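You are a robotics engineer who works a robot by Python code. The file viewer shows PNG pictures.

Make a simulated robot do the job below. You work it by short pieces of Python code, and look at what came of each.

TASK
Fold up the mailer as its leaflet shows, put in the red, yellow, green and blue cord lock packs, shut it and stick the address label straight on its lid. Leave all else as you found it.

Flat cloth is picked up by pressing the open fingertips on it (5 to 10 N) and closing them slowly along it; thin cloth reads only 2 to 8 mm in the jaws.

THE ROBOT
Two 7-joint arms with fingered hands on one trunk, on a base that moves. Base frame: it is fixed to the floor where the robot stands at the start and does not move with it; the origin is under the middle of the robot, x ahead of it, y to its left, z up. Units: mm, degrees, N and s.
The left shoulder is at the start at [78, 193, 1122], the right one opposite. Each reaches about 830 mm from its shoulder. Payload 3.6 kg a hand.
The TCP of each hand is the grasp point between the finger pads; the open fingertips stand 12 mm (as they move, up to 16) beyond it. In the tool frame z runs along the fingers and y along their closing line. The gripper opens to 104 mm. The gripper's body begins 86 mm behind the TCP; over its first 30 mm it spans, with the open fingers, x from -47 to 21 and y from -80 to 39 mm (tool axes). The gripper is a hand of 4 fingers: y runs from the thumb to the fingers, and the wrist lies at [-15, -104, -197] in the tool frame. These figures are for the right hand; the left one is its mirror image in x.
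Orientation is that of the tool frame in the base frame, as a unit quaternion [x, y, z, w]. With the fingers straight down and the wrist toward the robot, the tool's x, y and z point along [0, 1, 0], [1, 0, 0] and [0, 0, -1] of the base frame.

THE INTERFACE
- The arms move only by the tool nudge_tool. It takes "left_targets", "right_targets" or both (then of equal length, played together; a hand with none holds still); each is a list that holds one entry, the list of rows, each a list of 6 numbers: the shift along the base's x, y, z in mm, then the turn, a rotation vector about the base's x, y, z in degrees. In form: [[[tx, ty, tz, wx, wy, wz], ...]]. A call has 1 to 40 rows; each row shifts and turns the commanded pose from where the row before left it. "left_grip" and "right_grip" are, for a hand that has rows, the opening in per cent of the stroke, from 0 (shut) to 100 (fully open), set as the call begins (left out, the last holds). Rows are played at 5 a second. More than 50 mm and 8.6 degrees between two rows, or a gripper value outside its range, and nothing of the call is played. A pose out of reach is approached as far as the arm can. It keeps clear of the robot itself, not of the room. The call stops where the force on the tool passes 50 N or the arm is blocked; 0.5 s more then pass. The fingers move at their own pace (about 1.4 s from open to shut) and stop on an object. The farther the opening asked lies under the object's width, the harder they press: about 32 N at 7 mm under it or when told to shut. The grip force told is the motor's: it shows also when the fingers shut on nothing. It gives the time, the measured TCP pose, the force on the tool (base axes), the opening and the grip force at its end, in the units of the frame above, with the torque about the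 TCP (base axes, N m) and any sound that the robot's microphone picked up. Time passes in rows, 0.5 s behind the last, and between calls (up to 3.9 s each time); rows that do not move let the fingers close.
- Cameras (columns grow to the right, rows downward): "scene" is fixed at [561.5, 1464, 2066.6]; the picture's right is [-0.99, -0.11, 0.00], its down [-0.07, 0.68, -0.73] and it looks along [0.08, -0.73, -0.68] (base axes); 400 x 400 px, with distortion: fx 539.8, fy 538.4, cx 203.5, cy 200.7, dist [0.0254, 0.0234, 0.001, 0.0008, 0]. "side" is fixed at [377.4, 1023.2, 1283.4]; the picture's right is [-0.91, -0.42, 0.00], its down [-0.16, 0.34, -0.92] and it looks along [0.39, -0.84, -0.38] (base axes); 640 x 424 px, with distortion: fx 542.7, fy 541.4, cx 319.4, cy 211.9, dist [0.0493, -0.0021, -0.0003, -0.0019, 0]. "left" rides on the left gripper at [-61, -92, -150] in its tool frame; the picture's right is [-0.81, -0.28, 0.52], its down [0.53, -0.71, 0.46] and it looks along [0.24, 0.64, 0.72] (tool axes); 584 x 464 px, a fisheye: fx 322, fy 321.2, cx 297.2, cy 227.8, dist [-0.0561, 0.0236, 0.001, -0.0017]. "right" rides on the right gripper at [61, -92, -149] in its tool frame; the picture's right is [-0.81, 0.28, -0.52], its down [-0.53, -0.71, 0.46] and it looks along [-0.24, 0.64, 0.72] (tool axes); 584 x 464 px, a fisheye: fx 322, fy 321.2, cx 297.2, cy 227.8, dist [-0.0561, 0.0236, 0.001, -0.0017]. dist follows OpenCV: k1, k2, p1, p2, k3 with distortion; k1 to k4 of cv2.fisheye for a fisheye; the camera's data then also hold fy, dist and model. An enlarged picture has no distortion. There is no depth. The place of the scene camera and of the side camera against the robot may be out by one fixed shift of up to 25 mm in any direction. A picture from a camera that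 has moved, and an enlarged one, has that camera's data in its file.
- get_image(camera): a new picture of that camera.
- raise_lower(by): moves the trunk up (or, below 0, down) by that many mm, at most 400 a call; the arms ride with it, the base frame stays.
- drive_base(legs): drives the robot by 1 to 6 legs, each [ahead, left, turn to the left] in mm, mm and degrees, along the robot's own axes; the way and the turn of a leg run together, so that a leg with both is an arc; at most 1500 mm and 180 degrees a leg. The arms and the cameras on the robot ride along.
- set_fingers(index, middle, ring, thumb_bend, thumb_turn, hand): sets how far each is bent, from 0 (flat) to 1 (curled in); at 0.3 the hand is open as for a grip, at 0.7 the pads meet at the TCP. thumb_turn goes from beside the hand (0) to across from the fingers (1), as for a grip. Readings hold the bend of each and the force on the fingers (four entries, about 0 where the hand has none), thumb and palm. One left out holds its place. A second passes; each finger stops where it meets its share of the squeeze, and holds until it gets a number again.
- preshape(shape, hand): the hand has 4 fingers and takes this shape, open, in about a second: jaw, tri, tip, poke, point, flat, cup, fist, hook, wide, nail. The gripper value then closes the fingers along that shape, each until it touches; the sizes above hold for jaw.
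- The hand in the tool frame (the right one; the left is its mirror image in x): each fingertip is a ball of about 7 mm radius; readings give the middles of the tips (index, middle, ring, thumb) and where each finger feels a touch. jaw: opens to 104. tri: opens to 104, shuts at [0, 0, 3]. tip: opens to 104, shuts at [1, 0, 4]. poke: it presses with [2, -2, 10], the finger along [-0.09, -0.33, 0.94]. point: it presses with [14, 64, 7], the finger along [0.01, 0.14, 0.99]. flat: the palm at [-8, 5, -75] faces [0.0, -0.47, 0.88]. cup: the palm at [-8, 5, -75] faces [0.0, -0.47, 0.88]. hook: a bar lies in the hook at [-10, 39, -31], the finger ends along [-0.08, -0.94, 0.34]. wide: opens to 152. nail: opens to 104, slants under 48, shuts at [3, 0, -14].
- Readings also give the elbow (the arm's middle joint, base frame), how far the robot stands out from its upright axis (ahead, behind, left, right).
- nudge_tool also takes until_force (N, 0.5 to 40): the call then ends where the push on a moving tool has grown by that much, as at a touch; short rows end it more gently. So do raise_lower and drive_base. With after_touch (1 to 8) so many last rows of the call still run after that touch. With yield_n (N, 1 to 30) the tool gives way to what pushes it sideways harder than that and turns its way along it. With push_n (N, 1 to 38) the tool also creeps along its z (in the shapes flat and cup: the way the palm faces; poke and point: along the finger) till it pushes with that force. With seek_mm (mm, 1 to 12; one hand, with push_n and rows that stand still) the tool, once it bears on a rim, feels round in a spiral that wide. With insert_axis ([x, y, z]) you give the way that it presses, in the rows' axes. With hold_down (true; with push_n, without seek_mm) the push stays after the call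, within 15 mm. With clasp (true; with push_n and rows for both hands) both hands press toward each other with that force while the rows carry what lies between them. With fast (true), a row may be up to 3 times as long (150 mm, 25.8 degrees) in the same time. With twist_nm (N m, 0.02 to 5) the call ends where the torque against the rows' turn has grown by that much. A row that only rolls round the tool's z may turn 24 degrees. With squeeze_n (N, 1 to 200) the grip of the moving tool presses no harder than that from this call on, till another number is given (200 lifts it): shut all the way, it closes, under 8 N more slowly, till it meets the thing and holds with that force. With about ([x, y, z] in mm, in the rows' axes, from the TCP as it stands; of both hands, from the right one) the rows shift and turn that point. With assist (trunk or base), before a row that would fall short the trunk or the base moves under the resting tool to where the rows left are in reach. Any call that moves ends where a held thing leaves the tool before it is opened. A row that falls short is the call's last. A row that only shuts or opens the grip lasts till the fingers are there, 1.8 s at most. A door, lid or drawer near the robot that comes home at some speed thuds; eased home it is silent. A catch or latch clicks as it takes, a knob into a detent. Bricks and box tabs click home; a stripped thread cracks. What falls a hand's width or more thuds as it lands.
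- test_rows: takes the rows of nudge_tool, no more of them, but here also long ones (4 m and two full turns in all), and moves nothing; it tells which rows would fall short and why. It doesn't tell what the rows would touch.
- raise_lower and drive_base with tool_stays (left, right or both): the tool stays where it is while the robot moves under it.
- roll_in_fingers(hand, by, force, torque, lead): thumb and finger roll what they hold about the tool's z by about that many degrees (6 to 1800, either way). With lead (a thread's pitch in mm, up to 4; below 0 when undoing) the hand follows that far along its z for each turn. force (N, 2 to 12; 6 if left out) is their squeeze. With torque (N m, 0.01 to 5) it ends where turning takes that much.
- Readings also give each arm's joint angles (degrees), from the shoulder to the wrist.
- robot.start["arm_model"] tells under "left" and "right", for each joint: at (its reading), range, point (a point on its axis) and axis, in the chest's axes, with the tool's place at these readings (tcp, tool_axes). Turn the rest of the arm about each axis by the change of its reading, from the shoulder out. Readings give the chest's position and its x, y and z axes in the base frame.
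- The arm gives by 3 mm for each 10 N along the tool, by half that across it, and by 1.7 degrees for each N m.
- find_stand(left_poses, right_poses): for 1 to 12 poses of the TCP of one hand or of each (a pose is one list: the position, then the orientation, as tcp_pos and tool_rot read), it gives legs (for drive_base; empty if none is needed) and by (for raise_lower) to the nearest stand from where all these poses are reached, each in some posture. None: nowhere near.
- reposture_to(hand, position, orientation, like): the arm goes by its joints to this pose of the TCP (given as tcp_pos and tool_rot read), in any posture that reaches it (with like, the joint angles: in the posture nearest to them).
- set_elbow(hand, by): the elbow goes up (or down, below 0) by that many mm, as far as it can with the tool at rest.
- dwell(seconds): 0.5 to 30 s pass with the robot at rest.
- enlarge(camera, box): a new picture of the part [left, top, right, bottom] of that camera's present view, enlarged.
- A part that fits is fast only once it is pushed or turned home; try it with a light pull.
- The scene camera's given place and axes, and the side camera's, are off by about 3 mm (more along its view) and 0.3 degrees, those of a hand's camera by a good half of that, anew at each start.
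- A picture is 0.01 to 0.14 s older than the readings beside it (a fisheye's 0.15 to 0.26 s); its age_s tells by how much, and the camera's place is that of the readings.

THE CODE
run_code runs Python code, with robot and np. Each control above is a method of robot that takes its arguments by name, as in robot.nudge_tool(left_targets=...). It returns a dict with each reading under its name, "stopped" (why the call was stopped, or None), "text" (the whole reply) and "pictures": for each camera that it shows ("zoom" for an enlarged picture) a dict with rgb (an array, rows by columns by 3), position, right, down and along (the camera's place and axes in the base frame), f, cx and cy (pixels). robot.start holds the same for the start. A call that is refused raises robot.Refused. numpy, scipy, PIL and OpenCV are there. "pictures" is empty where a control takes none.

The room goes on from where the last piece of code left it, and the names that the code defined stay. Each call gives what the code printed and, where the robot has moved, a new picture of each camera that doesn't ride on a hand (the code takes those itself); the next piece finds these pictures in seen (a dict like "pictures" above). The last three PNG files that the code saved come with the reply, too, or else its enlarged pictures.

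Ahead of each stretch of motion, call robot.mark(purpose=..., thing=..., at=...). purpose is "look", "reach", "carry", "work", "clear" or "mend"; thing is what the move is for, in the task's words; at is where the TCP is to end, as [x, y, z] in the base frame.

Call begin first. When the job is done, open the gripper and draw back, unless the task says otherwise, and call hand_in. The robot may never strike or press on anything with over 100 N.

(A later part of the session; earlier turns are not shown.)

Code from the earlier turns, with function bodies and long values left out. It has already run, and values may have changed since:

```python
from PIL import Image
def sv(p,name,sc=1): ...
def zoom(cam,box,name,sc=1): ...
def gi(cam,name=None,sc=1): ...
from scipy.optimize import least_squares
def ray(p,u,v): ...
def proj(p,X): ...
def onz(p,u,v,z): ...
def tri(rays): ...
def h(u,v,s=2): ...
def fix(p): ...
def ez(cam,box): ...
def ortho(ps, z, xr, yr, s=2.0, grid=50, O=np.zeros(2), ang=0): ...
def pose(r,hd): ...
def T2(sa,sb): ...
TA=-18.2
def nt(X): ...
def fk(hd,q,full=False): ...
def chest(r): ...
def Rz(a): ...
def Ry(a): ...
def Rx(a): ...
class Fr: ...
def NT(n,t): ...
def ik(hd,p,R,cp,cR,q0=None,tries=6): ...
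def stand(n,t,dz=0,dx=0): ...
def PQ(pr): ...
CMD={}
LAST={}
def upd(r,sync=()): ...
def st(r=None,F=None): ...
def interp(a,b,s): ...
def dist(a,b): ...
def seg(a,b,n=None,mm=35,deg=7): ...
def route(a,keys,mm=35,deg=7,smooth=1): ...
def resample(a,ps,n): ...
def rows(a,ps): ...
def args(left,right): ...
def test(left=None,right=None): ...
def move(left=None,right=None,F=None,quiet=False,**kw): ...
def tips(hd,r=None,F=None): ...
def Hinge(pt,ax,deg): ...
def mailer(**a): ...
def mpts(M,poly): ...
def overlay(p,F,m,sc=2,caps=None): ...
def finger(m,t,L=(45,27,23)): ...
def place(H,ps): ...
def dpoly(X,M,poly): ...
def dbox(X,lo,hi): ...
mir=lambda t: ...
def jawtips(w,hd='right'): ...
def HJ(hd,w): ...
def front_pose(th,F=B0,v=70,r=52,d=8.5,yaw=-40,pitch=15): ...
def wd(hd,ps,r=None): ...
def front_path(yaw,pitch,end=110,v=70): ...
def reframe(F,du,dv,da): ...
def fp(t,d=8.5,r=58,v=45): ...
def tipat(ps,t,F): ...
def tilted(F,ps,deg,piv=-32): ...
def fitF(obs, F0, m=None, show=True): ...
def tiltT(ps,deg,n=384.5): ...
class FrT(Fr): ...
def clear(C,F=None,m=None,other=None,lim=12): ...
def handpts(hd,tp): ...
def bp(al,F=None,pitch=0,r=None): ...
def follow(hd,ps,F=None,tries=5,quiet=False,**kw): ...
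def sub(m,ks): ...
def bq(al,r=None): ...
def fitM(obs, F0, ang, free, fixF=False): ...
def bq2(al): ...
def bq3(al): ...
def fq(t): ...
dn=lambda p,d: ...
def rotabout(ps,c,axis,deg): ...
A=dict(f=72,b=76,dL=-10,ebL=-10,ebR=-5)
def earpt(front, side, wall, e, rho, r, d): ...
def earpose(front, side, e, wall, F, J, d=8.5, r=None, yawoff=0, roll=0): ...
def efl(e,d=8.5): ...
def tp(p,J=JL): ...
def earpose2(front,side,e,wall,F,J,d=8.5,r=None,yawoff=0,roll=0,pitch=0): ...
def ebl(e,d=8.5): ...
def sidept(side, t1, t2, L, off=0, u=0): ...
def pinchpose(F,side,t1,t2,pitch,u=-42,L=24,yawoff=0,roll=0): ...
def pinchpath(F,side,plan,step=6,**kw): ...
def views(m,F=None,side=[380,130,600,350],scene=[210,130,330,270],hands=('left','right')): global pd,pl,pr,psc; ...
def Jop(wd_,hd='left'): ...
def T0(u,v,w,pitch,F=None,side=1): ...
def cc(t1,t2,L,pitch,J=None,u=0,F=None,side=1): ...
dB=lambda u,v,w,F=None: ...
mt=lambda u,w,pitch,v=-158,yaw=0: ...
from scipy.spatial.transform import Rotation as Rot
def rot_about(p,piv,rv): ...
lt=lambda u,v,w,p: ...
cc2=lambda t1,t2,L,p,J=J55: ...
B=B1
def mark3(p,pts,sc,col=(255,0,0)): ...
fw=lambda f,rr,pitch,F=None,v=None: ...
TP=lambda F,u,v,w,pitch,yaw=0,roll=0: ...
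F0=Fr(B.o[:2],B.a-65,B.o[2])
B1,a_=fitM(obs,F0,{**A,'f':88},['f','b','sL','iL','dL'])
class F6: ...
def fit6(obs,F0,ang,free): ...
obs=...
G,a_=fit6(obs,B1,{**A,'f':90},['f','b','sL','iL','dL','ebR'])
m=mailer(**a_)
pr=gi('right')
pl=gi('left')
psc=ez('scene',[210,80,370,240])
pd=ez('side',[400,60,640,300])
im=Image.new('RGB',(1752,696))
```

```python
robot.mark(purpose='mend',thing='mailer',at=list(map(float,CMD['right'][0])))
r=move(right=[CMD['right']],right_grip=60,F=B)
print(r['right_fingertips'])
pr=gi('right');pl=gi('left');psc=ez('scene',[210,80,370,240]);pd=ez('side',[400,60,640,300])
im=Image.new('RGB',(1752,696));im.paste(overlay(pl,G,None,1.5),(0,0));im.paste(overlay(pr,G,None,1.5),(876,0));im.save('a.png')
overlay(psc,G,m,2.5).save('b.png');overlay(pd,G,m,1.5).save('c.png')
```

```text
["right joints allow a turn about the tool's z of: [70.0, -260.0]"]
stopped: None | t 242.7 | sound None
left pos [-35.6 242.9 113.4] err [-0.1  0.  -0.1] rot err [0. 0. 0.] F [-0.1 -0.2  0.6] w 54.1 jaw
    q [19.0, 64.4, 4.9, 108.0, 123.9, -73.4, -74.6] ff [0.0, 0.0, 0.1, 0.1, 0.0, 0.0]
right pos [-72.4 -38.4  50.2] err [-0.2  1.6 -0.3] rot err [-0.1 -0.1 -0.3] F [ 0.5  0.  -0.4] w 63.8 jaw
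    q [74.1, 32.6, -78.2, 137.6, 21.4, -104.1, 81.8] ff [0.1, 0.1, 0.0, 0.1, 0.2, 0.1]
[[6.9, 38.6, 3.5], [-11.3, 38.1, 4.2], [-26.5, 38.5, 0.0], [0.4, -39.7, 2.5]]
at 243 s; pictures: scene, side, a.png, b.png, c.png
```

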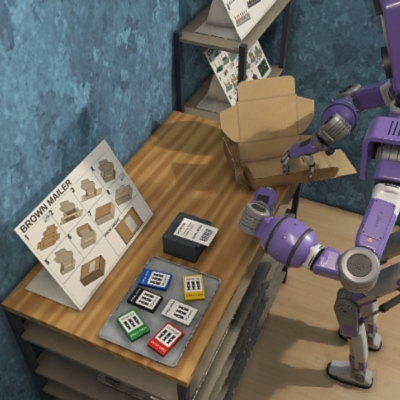

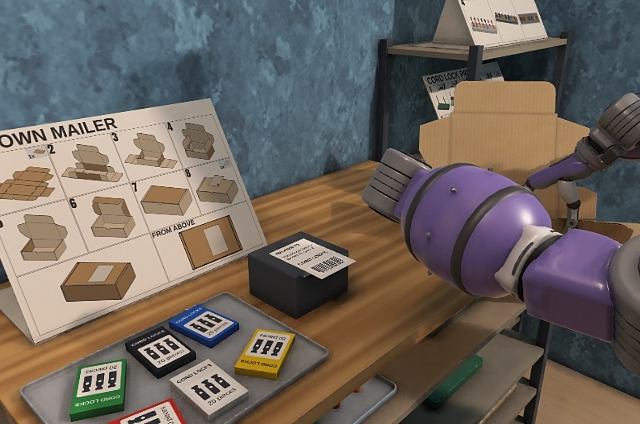

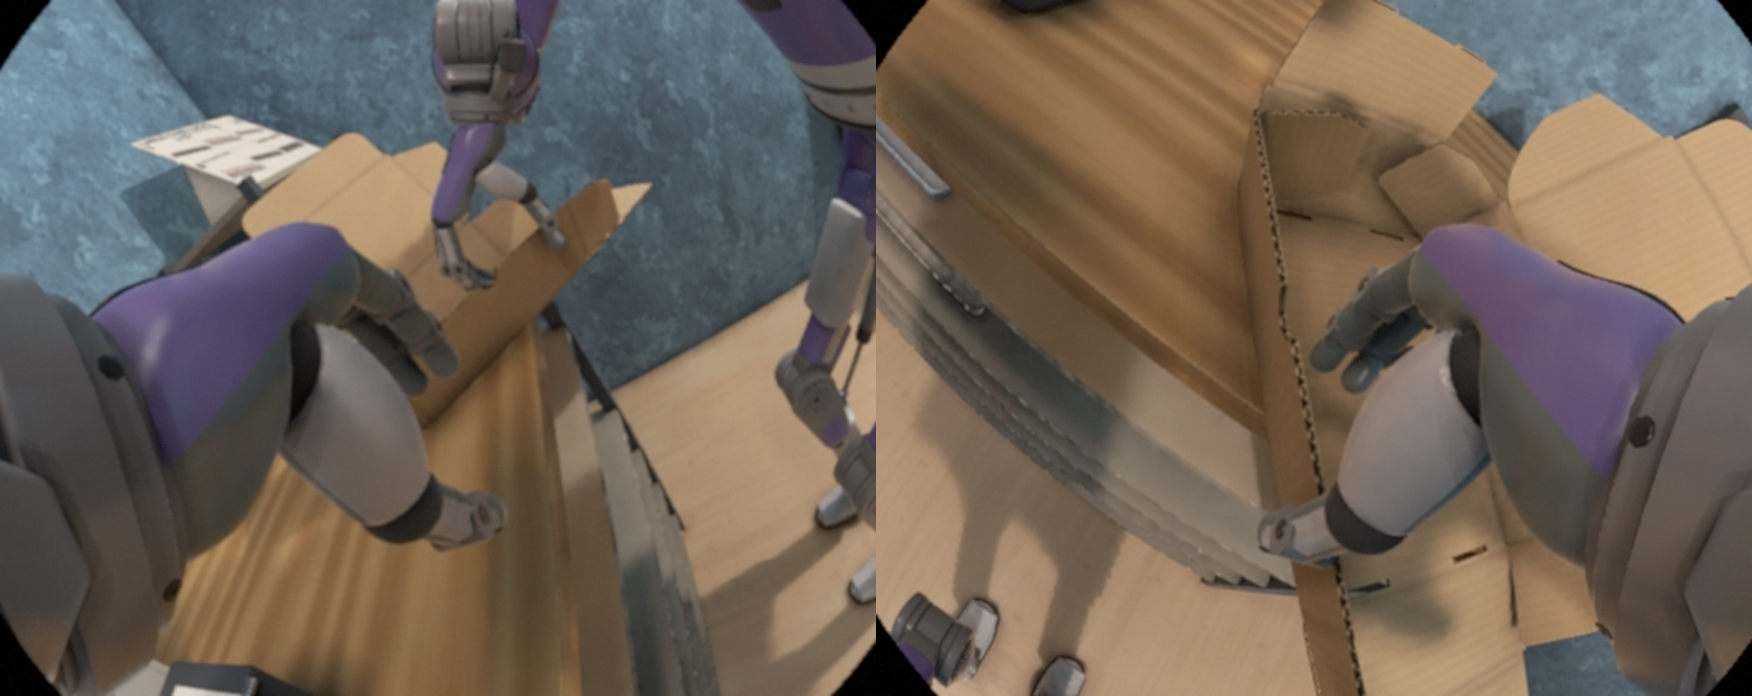

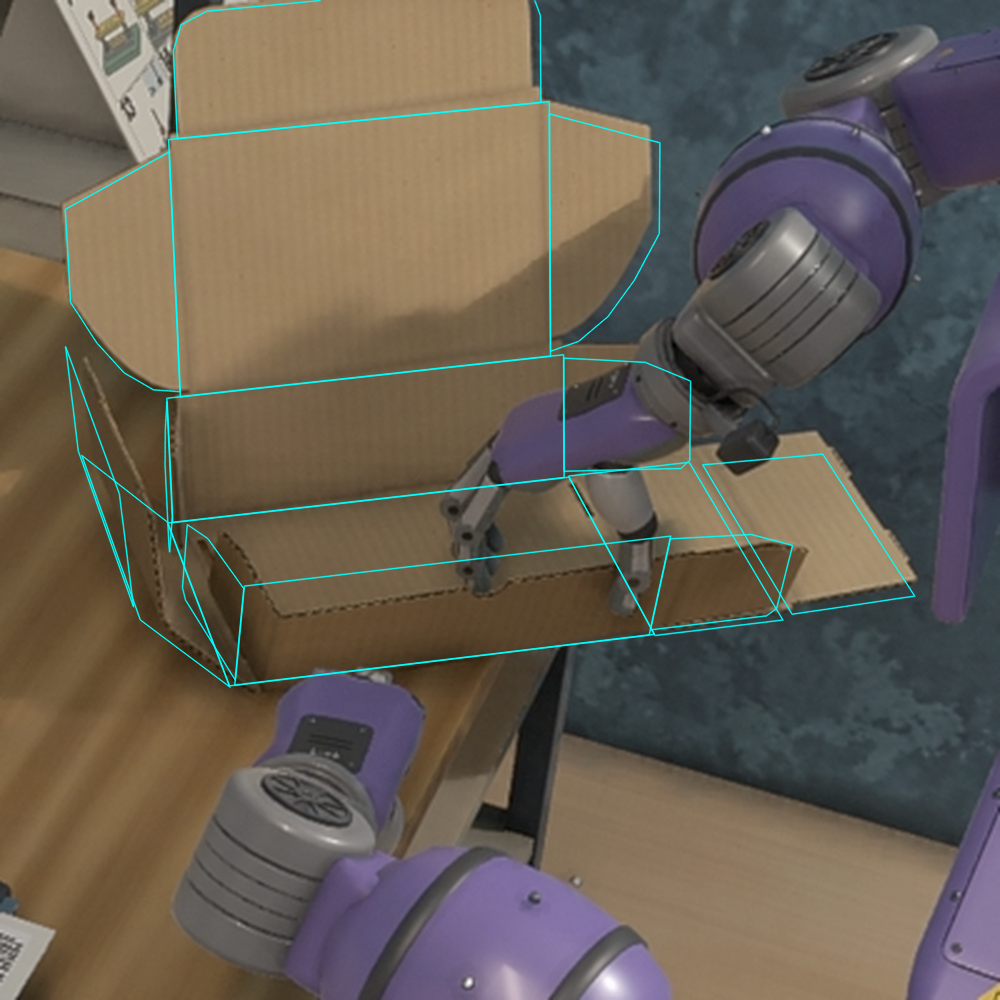

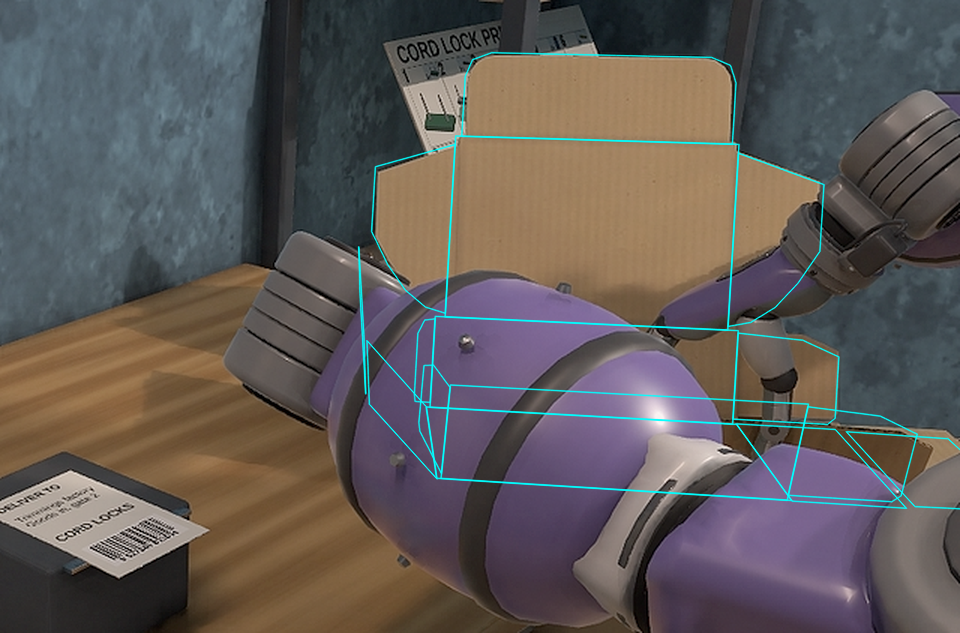

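```python
obs=[(psc,279,614,2.5,'front',(-152,119)),(psc,259,691,2.5,'base',(-77,122)),(psc,806,548,2.5,'efR',(-134,-192)),(psc,176,138,2.5,'lid',(301,111)),(psc,540,87,2.5,'lid',(301,-111)),(psc,650,126,2.5,'dR',(271,-177)),(psc,915,577,2.5,'iR',(-71,-278)),(psc,817,432,2.5,'iR',(71,-278)),(psc,85,359,2.5,'iL',(71,278)),(psc,62,204,2.5,'dL',(271,177)),(psc,163,635,2.5,'sL',(-78,197)),
(pr,381,111,1.5,'front',(-152,119)),(pr,620,73,1.5,'iL',(71,278)),(pr,720,94,1.5,'dL',(271,177)),(pr,610,549,1.5,'base',(56,-115)),(pr,579,561,1.5,'base',(25,-115)),(pr,512,583,1.5,'base',(-25,-115)),(pr,497,231,1.5,'base',(25,115)),(pr,527,238,1.5,'base',(56,115)),(pr,435,218,1.5,'base',(-25,115)),
(pl,651,184,1.5,'iR',(-71,-278)),(pl,609,181,1.5,'efR',(-134,-192)),(pl,437,143,1.5,'dR',(271,-177))]
B1,a_=fitM(obs,Fr(G.o[:2],G.a+4,B.o[2]),{**A,'f':72},['f','b','sL','iL','dL'])
B=B1;A.update(a_);m=mailer(**A)
im=Image.new('RGB',(1752,696));im.paste(overlay(pl,B,m,1.5),(0,0));im.paste(overlay(pr,B,m,1.5),(876,0));im.save('a.png')
overlay(psc,B,m,2.5).save('b.png');print(tips('right',F=B),tips('left',F=B))
```

```text
frame n,t [445.7  94.8] ang -52.2 {'f': 74.7, 'b': 67.2, 'dL': -5.5, 'ebL': 76.0, 'ebR': 8.0, 'efL': 79.0, 'sL': 43.9, 'iL': 41.9} res [0.7 2.3 2.4 3.8 2.3 1.4 1.7 0.8 1.1 2.3 2.1 2.4 1.5 2.1 1.9 1.  2.5 0.9 1.1 1.2 2.3 1.9 0.8]
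[[ -69.8   -7.7   44.8]
 [ -54.8  -18.1   44.1]
 [ -41.8  -25.8   48.3]
 [-107.   -76.7   49.7]] [[-276.3  118.8  124.3]
 [-269.3  133.1  124.1]
 [-260.3  147.8  128.2]
 [-327.9  154.5   96.6]]
at 243 s; pictures: a.png, b.png
```

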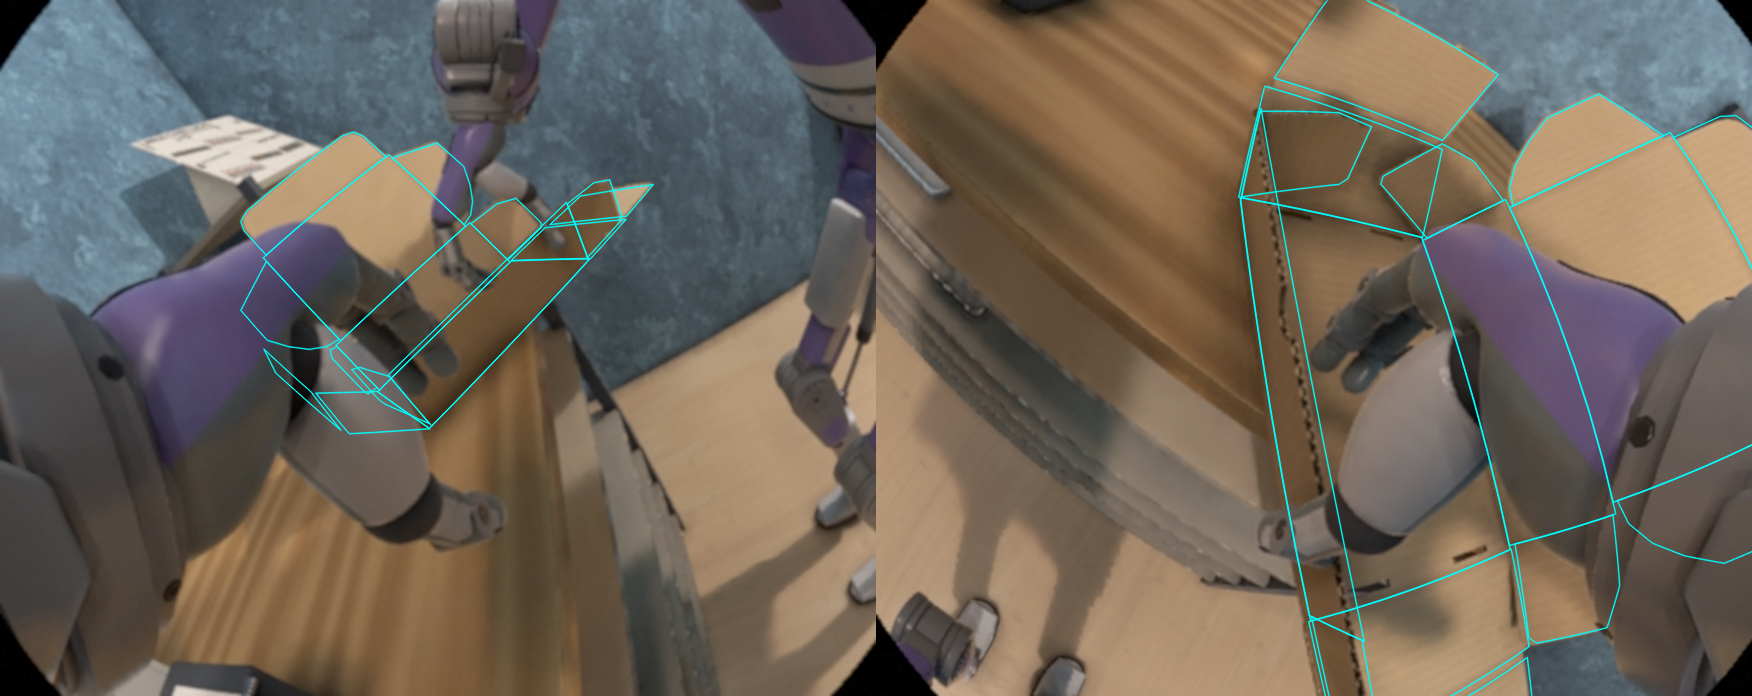

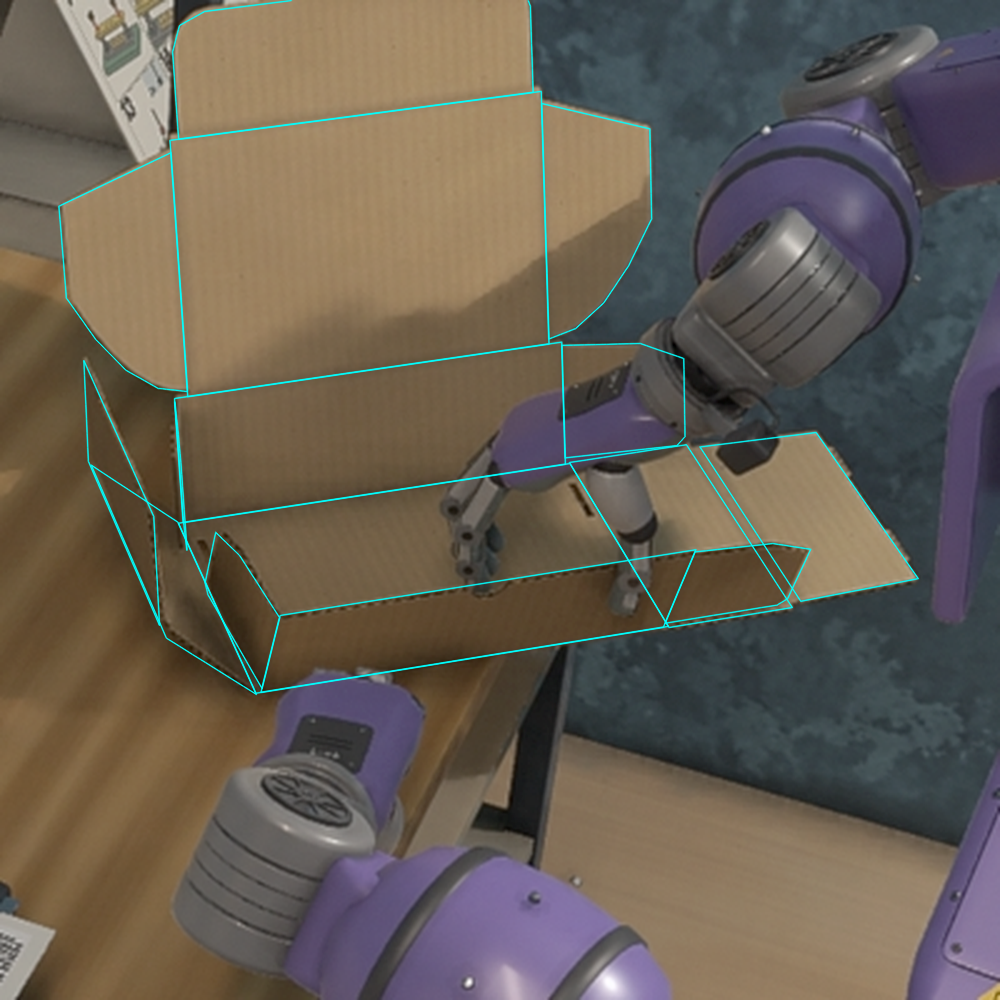

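```python
A.update(f=73)
def TFp(n,t,w,yaw,pitch=0,roll=0):return Fr(NT(0,0),TA,B.o[2]).pose((n,t,w),yaw,pitch,roll)
def Bat(n,t,al):return Fr(NT(n,t),TA+al,B.o[2])
r=LAST['r'];m=mailer(**A)
print(nt(CMD['right'][0]),nt(CMD['left'][0]))
outR=route(CMD['right'],[TFp(368,128,98,12,-4),TFp(362,60,104,45,0),TFp(335,-40,104,72,0)],mm=35,deg=8)
H60R=handpts('right',r['right_fingertips'])
for q in outR:print(np.round(nt(q[0])),wd('right',[q]),clear(place(H60R,q),B,m,lim=10))
print(robot.test_rows(**args(None,outR)[0])['text'][:200])
JW=np.array([[-6,70,-4],[11,71,-3],[28,71,-7],[0,-68,-2.]]);HWL=handpts('left',JW)
dp=lambda F,w:F.pose((10,36,w),-70,0,0)
inL=route(CMD['left'],[B.pose((-150,75,112),-50,10,0),dp(B,100),dp(B,20)],mm=40,deg=8)
HR=place(H60R,outR[-1])
for q in inL:print(np.round(B.inv(q[0])),wd('left',[q]),clear(place(HWL,q),B,m,HR,lim=12))
n0,t0=nt(B.o)[:2];al0=B.a-TA
drag=[dp(Bat(n0+(500-n0)*k,t0+(22-t0)*k,al0*(1-k)),0) for k in np.linspace(0,1,13)[1:]]+[dp(Bat(n,22,0),0) for n in(526,552,578)]
print(len(inL),wd('left',drag));print(robot.test_rows(**args(inL+drag,None)[0])['text'][:200])
```

```text
[359.9 133.8 874.3] [371.5 418.8 937.3]
[364. 131. 898.] [264] ['front:thumbD -6']
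[367. 125. 916.] [257] []
[367. 114. 923.] [249] []
[366. 101. 924.] [243] []
[364.  87. 925.] [240] []
[363.  74. 927.] [241] []
[361.  57. 928.] [245] []
[355.  35. 928.] [251] []
[348.  10. 928.] [261] []
[342. -15. 928.] [274] []
[335. -40. 928.] [289] []
every row is in reach
right fingertips at the last pose, as now bent (base frame): [[322.0, -107.0, 923.0], [336.0, -117.0, 923.0], [349.0, -127.0, 927.0], [281.0, -174.0, 924.0]]
[-271.  127.  113.] [392] []
[-241.  114.  113.] [387] []
[-211.  101.  113.] [387] []
[-180.   88.  112.] [392] []
[-150.   76.  111.] [403] []
[-118.   67.  110.] [420] []
[-86.  59. 107.] [441] []
[-54.  52. 105.] [465] []
[-22.  44. 102.] [491] []
[ 2. 38. 91.] [513] []
[10. 36. 60.] [526] []
[10. 36. 20.] [536] []
12 [539, 535, 532, 528, 524, 520, 516, 512, 508, 505, 502, 499, 522, 544, 567]
every row is in reach
left fingertips at the last pose, as now bent (base frame): [[571.0, -163.0, 820.0], [588.0, -163.0, 820.0], [605.0, -163.0, 823.0], [575.0, -94.0, 820.0]]
at 243 s; pictures: scene, side
```

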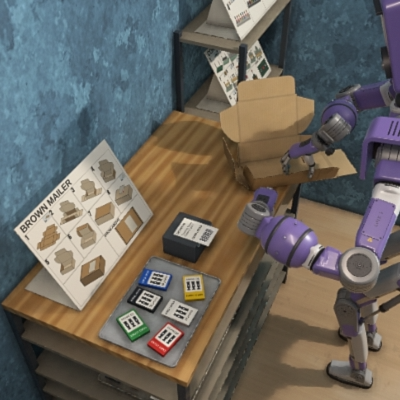

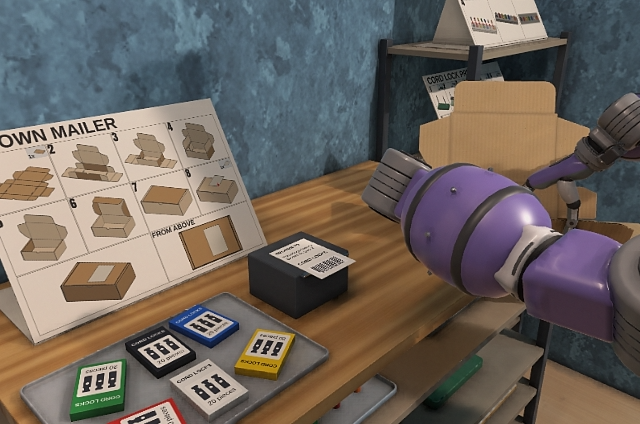

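```python
p=CMD['right']
outR=seg(p,(p[0]+np.array([0,0,40]),p[1]),2)
outR+=route(outR[-1],[TFp(370,118,100,14,-4),TFp(364,60,104,45,0),TFp(335,-40,104,72,0)],mm=35,deg=8)
print([clear(place(H60R,q),B,m,lim=6) for q in outR[:5]])
t_=robot.test_rows(**args(None,outR)[0])['text'];print(t_[:30],len(outR))
assert t_.startswith('every')
robot.mark(purpose='mend',thing='mailer',at=list(map(float,inL[-1][0])))
r=robot.preshape(shape='wide',hand='left');LAST['r']=r
n=max(len(outR),len(inL)+3)
r=move(left=[CMD['left']]*(n-len(inL))+inL,right=outR+[outR[-1]]*(n-len(outR)),left_grip=82,F=B)
print(r['left_fingertips'],tips('left',F=B))
views(m,side=[400,60,640,300],scene=[210,80,370,240])
```

```text
[['front:thumbD -3'], [], [], [], []]
every row is in reach
right fi 12
["left joints allow a turn about the tool's z of: [50.0, -170.0]", "right joints allow a turn about the tool's z of: [20.0, -190.0]"]
stopped: None | t 247.0 | sound None
left pos [10.9 34.9 19.9] err [-0.8 -1.2 -0.1] rot err [ 0.4  0.2 -0.4] F [ 0.7 -0.8  0.3] w 123.1 wide
    q [80.7, 6.6, -55.4, 64.2, 82.0, -89.0, -76.6] ff [0.0, 0.1, 0.0, 0.0, 0.1, 0.0]
right pos [  38.8 -169.2  101.4] err [ 0.9  0.3 -2.6] rot err [-0.1 -0.2 -0.5] F [0.3 0.9 0.9] w 63.9 jaw
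    q [76.1, 86.5, -64.8, 133.9, 97.0, -48.1, -32.3] ff [0.1, 0.1, 0.1, 0.0, 0.0, 0.0]
[[-6.3, 68.9, -4.0], [11.0, 69.1, -1.9], [27.1, 69.8, -6.0], [-0.1, -70.5, -4.1]] [[ 28.1 -32.2  23.9]
 [ 44.4 -26.5  21.6]
 [ 59.9 -21.8  25.6]
 [-12.9 101.2  24.1]]
at 247 s; pictures: scene, side, a.png, b.png, c.png
```

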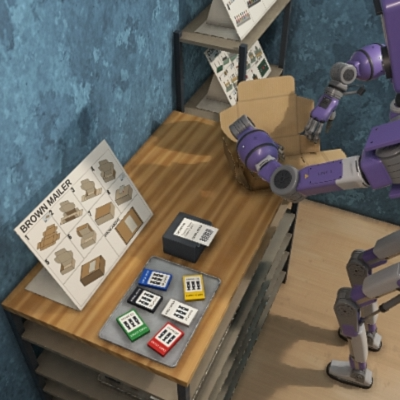

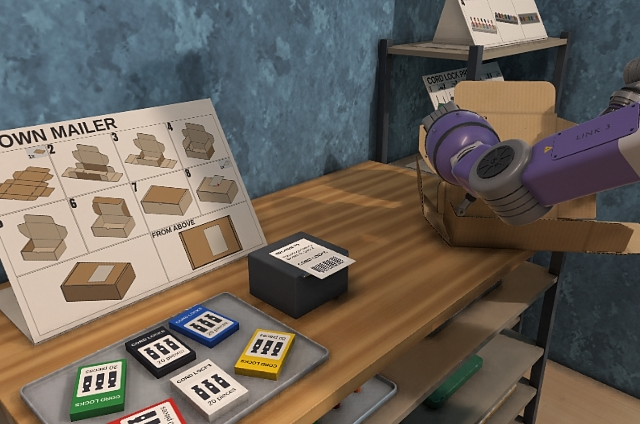

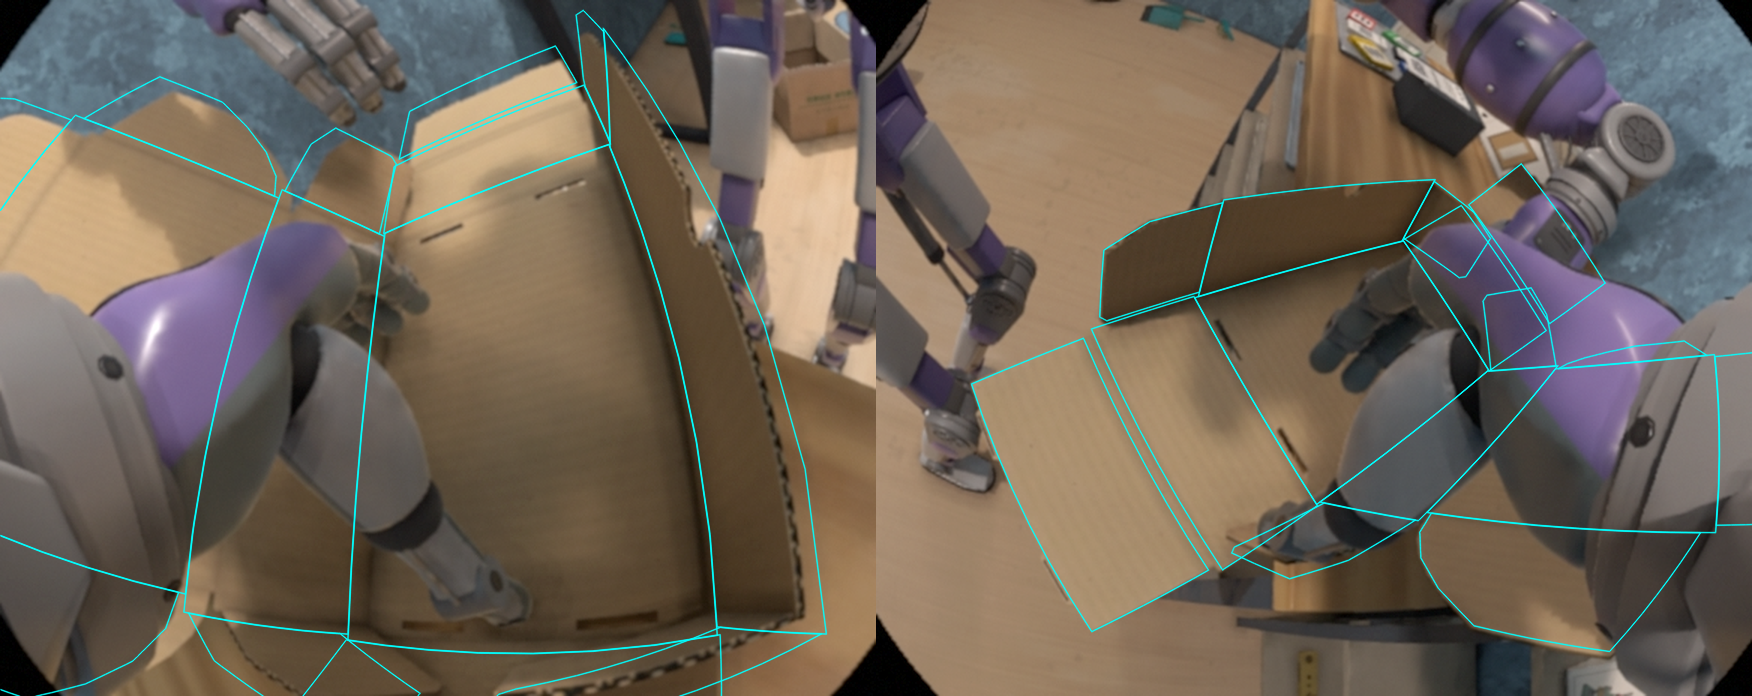

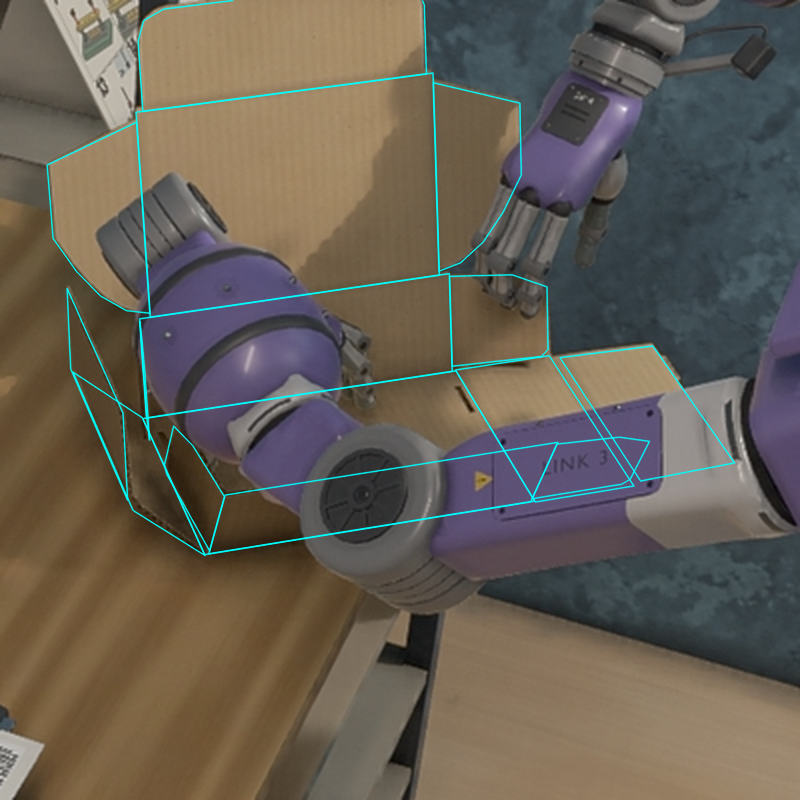

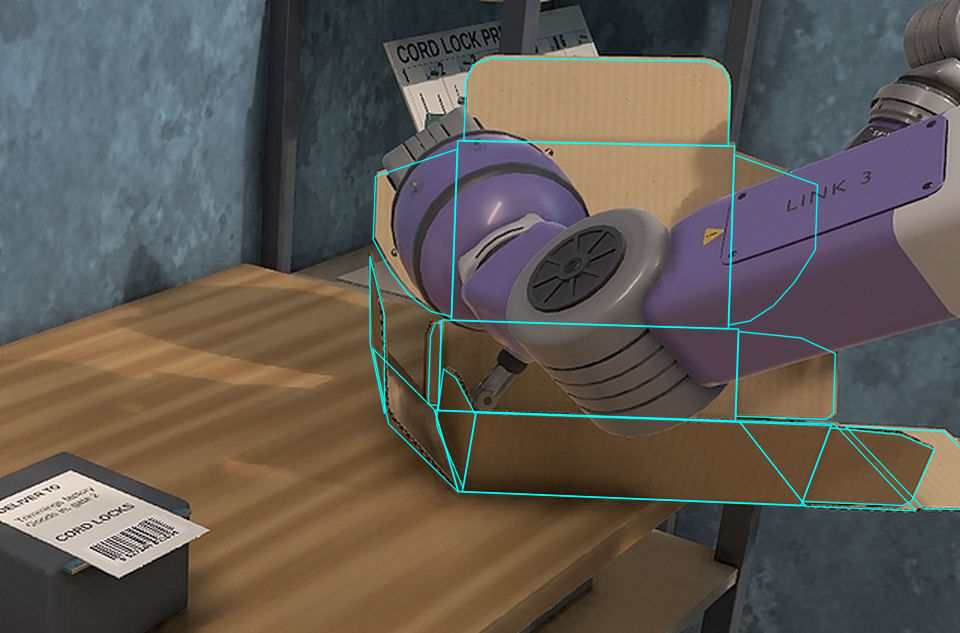

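```python
dp=lambda F,w:F.pose((10,36,w),-70,0.5,0)
WP=-3
robot.mark(purpose='carry',thing='mailer',at=list(map(float,dp(Bat(500,22,0),WP)[0])))
r=move(left=[dp(B,8),dp(B,1),dp(B,WP)],F=B)
print(tips('left',F=B))
ok=7<r['left_contact_force'][2]<25
if ok:
    ks_=np.linspace(0,1,17)[1:];ks_=0.5*ks_+0.5*(1-np.cos(np.pi*ks_))/2
    Fs=[Bat(n0+(497-n0)*k,t0+(22-t0)*k,al0*(1-k)) for k in ks_]
    r=follow('left',[dp(F,WP) for F in Fs],F=Fs[-1]);B=Fs[-1];print(tips('left',F=B))
views(m,side=[380,60,600,280],scene=[200,70,340,220])
```

```text
["left joints allow a turn about the tool's z of: [40.0, -180.0]"]
stopped: None | t 248.1 | sound None
left pos [11.5 35.1  2.4] err [-0.4 -1.7  5.4] rot err [-0.8  0.4 -0.2] F [-1.7  2.1 12. ] w 124.0 wide
    q [79.3, 6.2, -55.2, 61.8, 81.8, -87.3, -79.8] ff [0.0, 7.8, 0.0, 0.0, 4.4, 0.0]
right pos [  37.6 -170.   102.2] err [-0.3  1.1 -1.8] rot err [-0.1 -0.2 -0.5] F [ 0.1 -0.1  0.2] w 63.9 jaw
    q [76.0, 86.4, -64.9, 133.9, 97.0, -48.0, -32.3] ff [0.0, 0.0, 0.0, 0.0, 0.1, 0.1]
[[ 28.8 -31.8   8. ]
 [ 44.3 -25.6   6.2]
 [ 60.5 -21.3  10.2]
 [-12.5 101.4   4.8]]
stopped: None | t 251.8 | sound None
left pos [10.2 35.2  2. ] err [-0.1 -0.8  5. ] rot err [-1.1 -0.2 -0.7] F [-0.1  2.  12. ] w 123.2 wide
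    q [71.1, 8.4, -55.1, 80.8, 52.8, -65.0, -19.4] ff [0.0, 5.6, 4.7, 0.0, 3.5, 0.1]
right pos [-163.1  -61.3  102.7] err [-0.8  1.  -1.3] rot err [-0.1 -0.2 -0.5] F [0.4 0.4 0.3] w 63.9 jaw
    q [76.2, 86.6, -64.7, 134.0, 97.2, -48.1, -32.4] ff [0.0, 0.0, 0.1, 0.0, 0.0, 0.0]
[[ 27.  -31.8   7.9]
 [ 43.2 -24.8   5. ]
 [ 60.1 -22.8   9.2]
 [-13.3 101.7   4.1]]
at 252 s; pictures: scene, side, a.png, b.png, c.png
```

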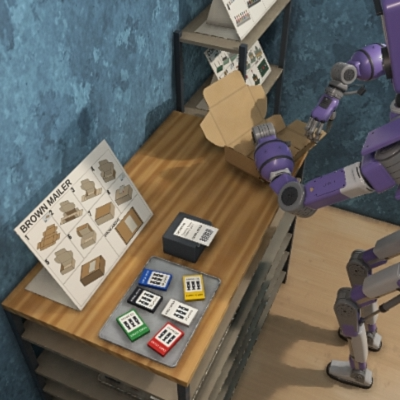

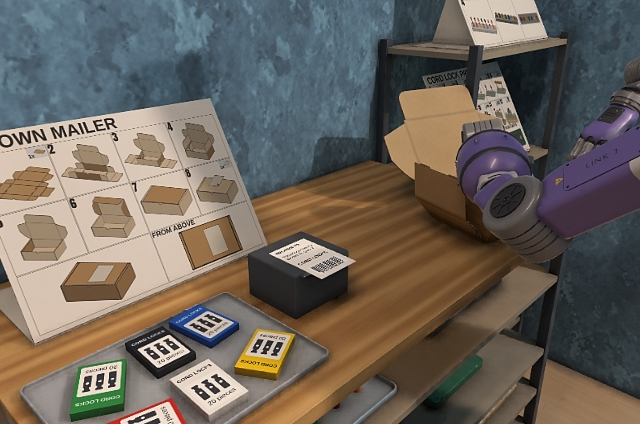

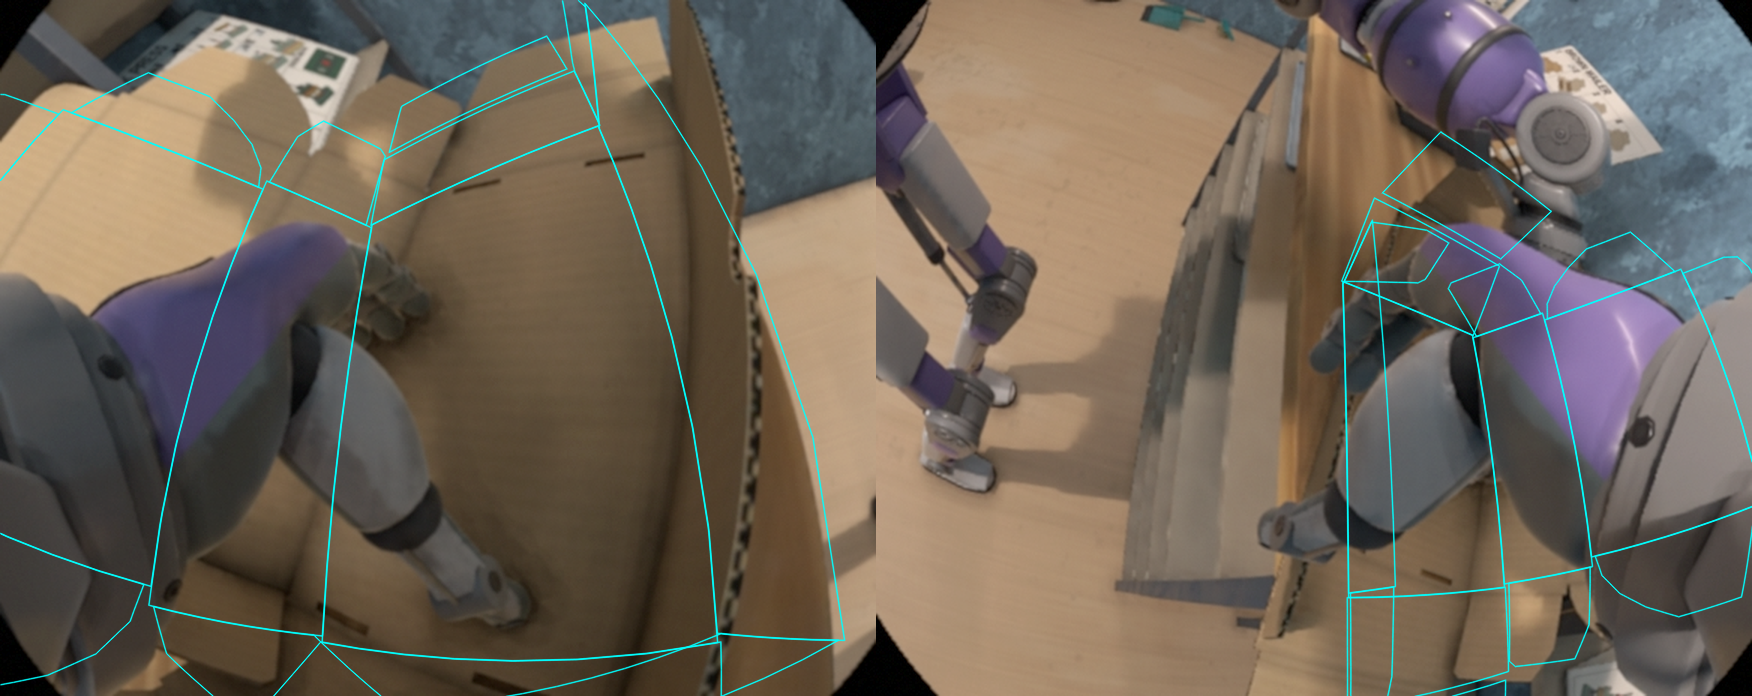

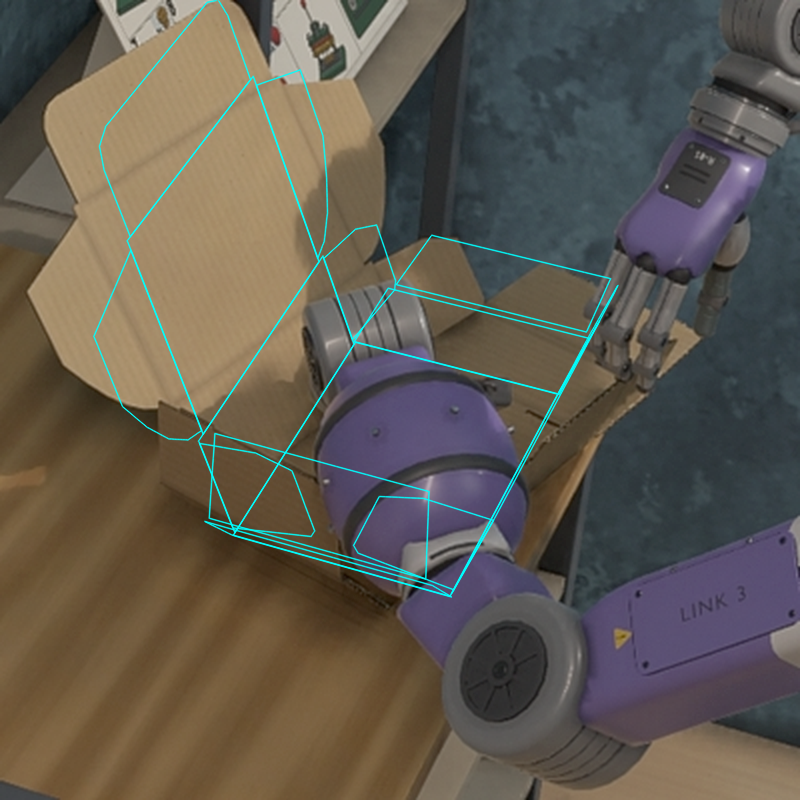

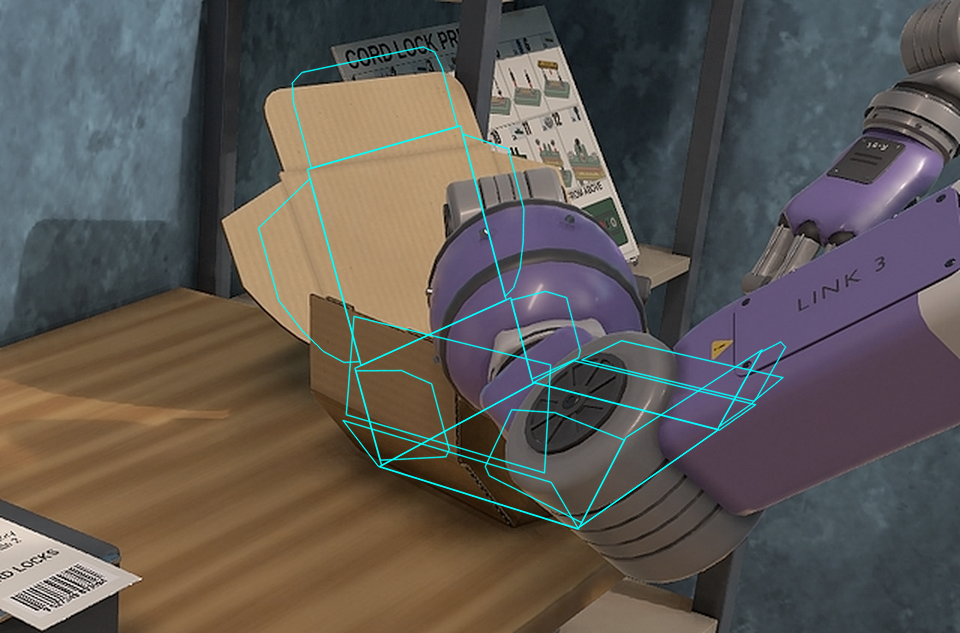

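```python
obs=[(pl,454,190,1.5,'base',(56,-115)),(pl,500,182,1.5,'base',(25,-115)),(pl,585,164,1.5,'base',(-25,-115)),(pl,644,155,1.5,'base',(-56,-115)),(pl,318,607,1.5,'base',(56,115)),(pl,367,630,1.5,'base',(25,115)),(pl,473,680,1.5,'base',(-25,115)),
(psc,27,291,2,'dL',(271,177)),(psc,356,82,2,'dR',(271,-177)),(psc,76,205,2,'lid',(301,111)),(psc,160,401,2,'iL',(71,278)),(psc,541,264,2,'iR',(71,-278)),(psc,160,480,2,'sL',(78,197)),
(pd,220,216,1.5,'dL',(271,177)),(pd,281,172,1.5,'lid',(301,111)),(pd,311,293,1.5,'iL',(71,278)),(pd,513,527,1.5,'base',(-77,122)),(pd,311,390,1.5,'sL',(78,197))]
B1,a_=fitM(obs,Bat(497,22,-19),{**A,'b':60},['b','sL','iL','dL'])
B=B1;A.update(a_);m=mailer(**A)
post=[[(n,t,780),(n,t,1157)] for n in(667,692) for t in(-132,-157)]
im=Image.new('RGB',(1752,696));im.paste(mark3(pl,post,1.5),(0,0));im.paste(mark3(pr,post,1.5),(876,0));im.save('a.png')
mark3(psc,post,2).save('b.png');mark3(pd,post,1.5).save('c.png');print(tips('left',F=B))
print([np.round(nt(B.P(mpts(m[k][0],[X]))[0])) for k,X in[('dR',(271,-177)),('dR',(218,-177)),('lid',(301,-111)),('tuck',(364,-101)),('iR',(71,-278))]])
```

```text
frame n,t [491.5  33.6] ang -16.8 {'f': 73.0, 'b': 55.7, 'dL': -2.1, 'ebL': 76.0, 'ebR': 8.0, 'efL': 79.0, 'sL': 48.4, 'iL': 33.0} res [1.3 0.1 0.9 1.1 0.8 0.8 1.1 1.3 2.6 1.8 2.6 0.5 0.3 4.8 1.7 0.5 1.2 1.8]
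[[ 43.7 -32.1   7.9]
 [ 57.2 -20.7   5. ]
 [ 72.8 -13.9   9.2]
 [-33.6  84.    4.1]]
[array([ 619., -190.,  983.]), array([ 590., -181.,  939.]), array([ 654., -132., 1007.]), array([ 691., -132., 1059.]), array([ 479., -253.,  822.])]
at 252 s; pictures: a.png, b.png, c.png
```

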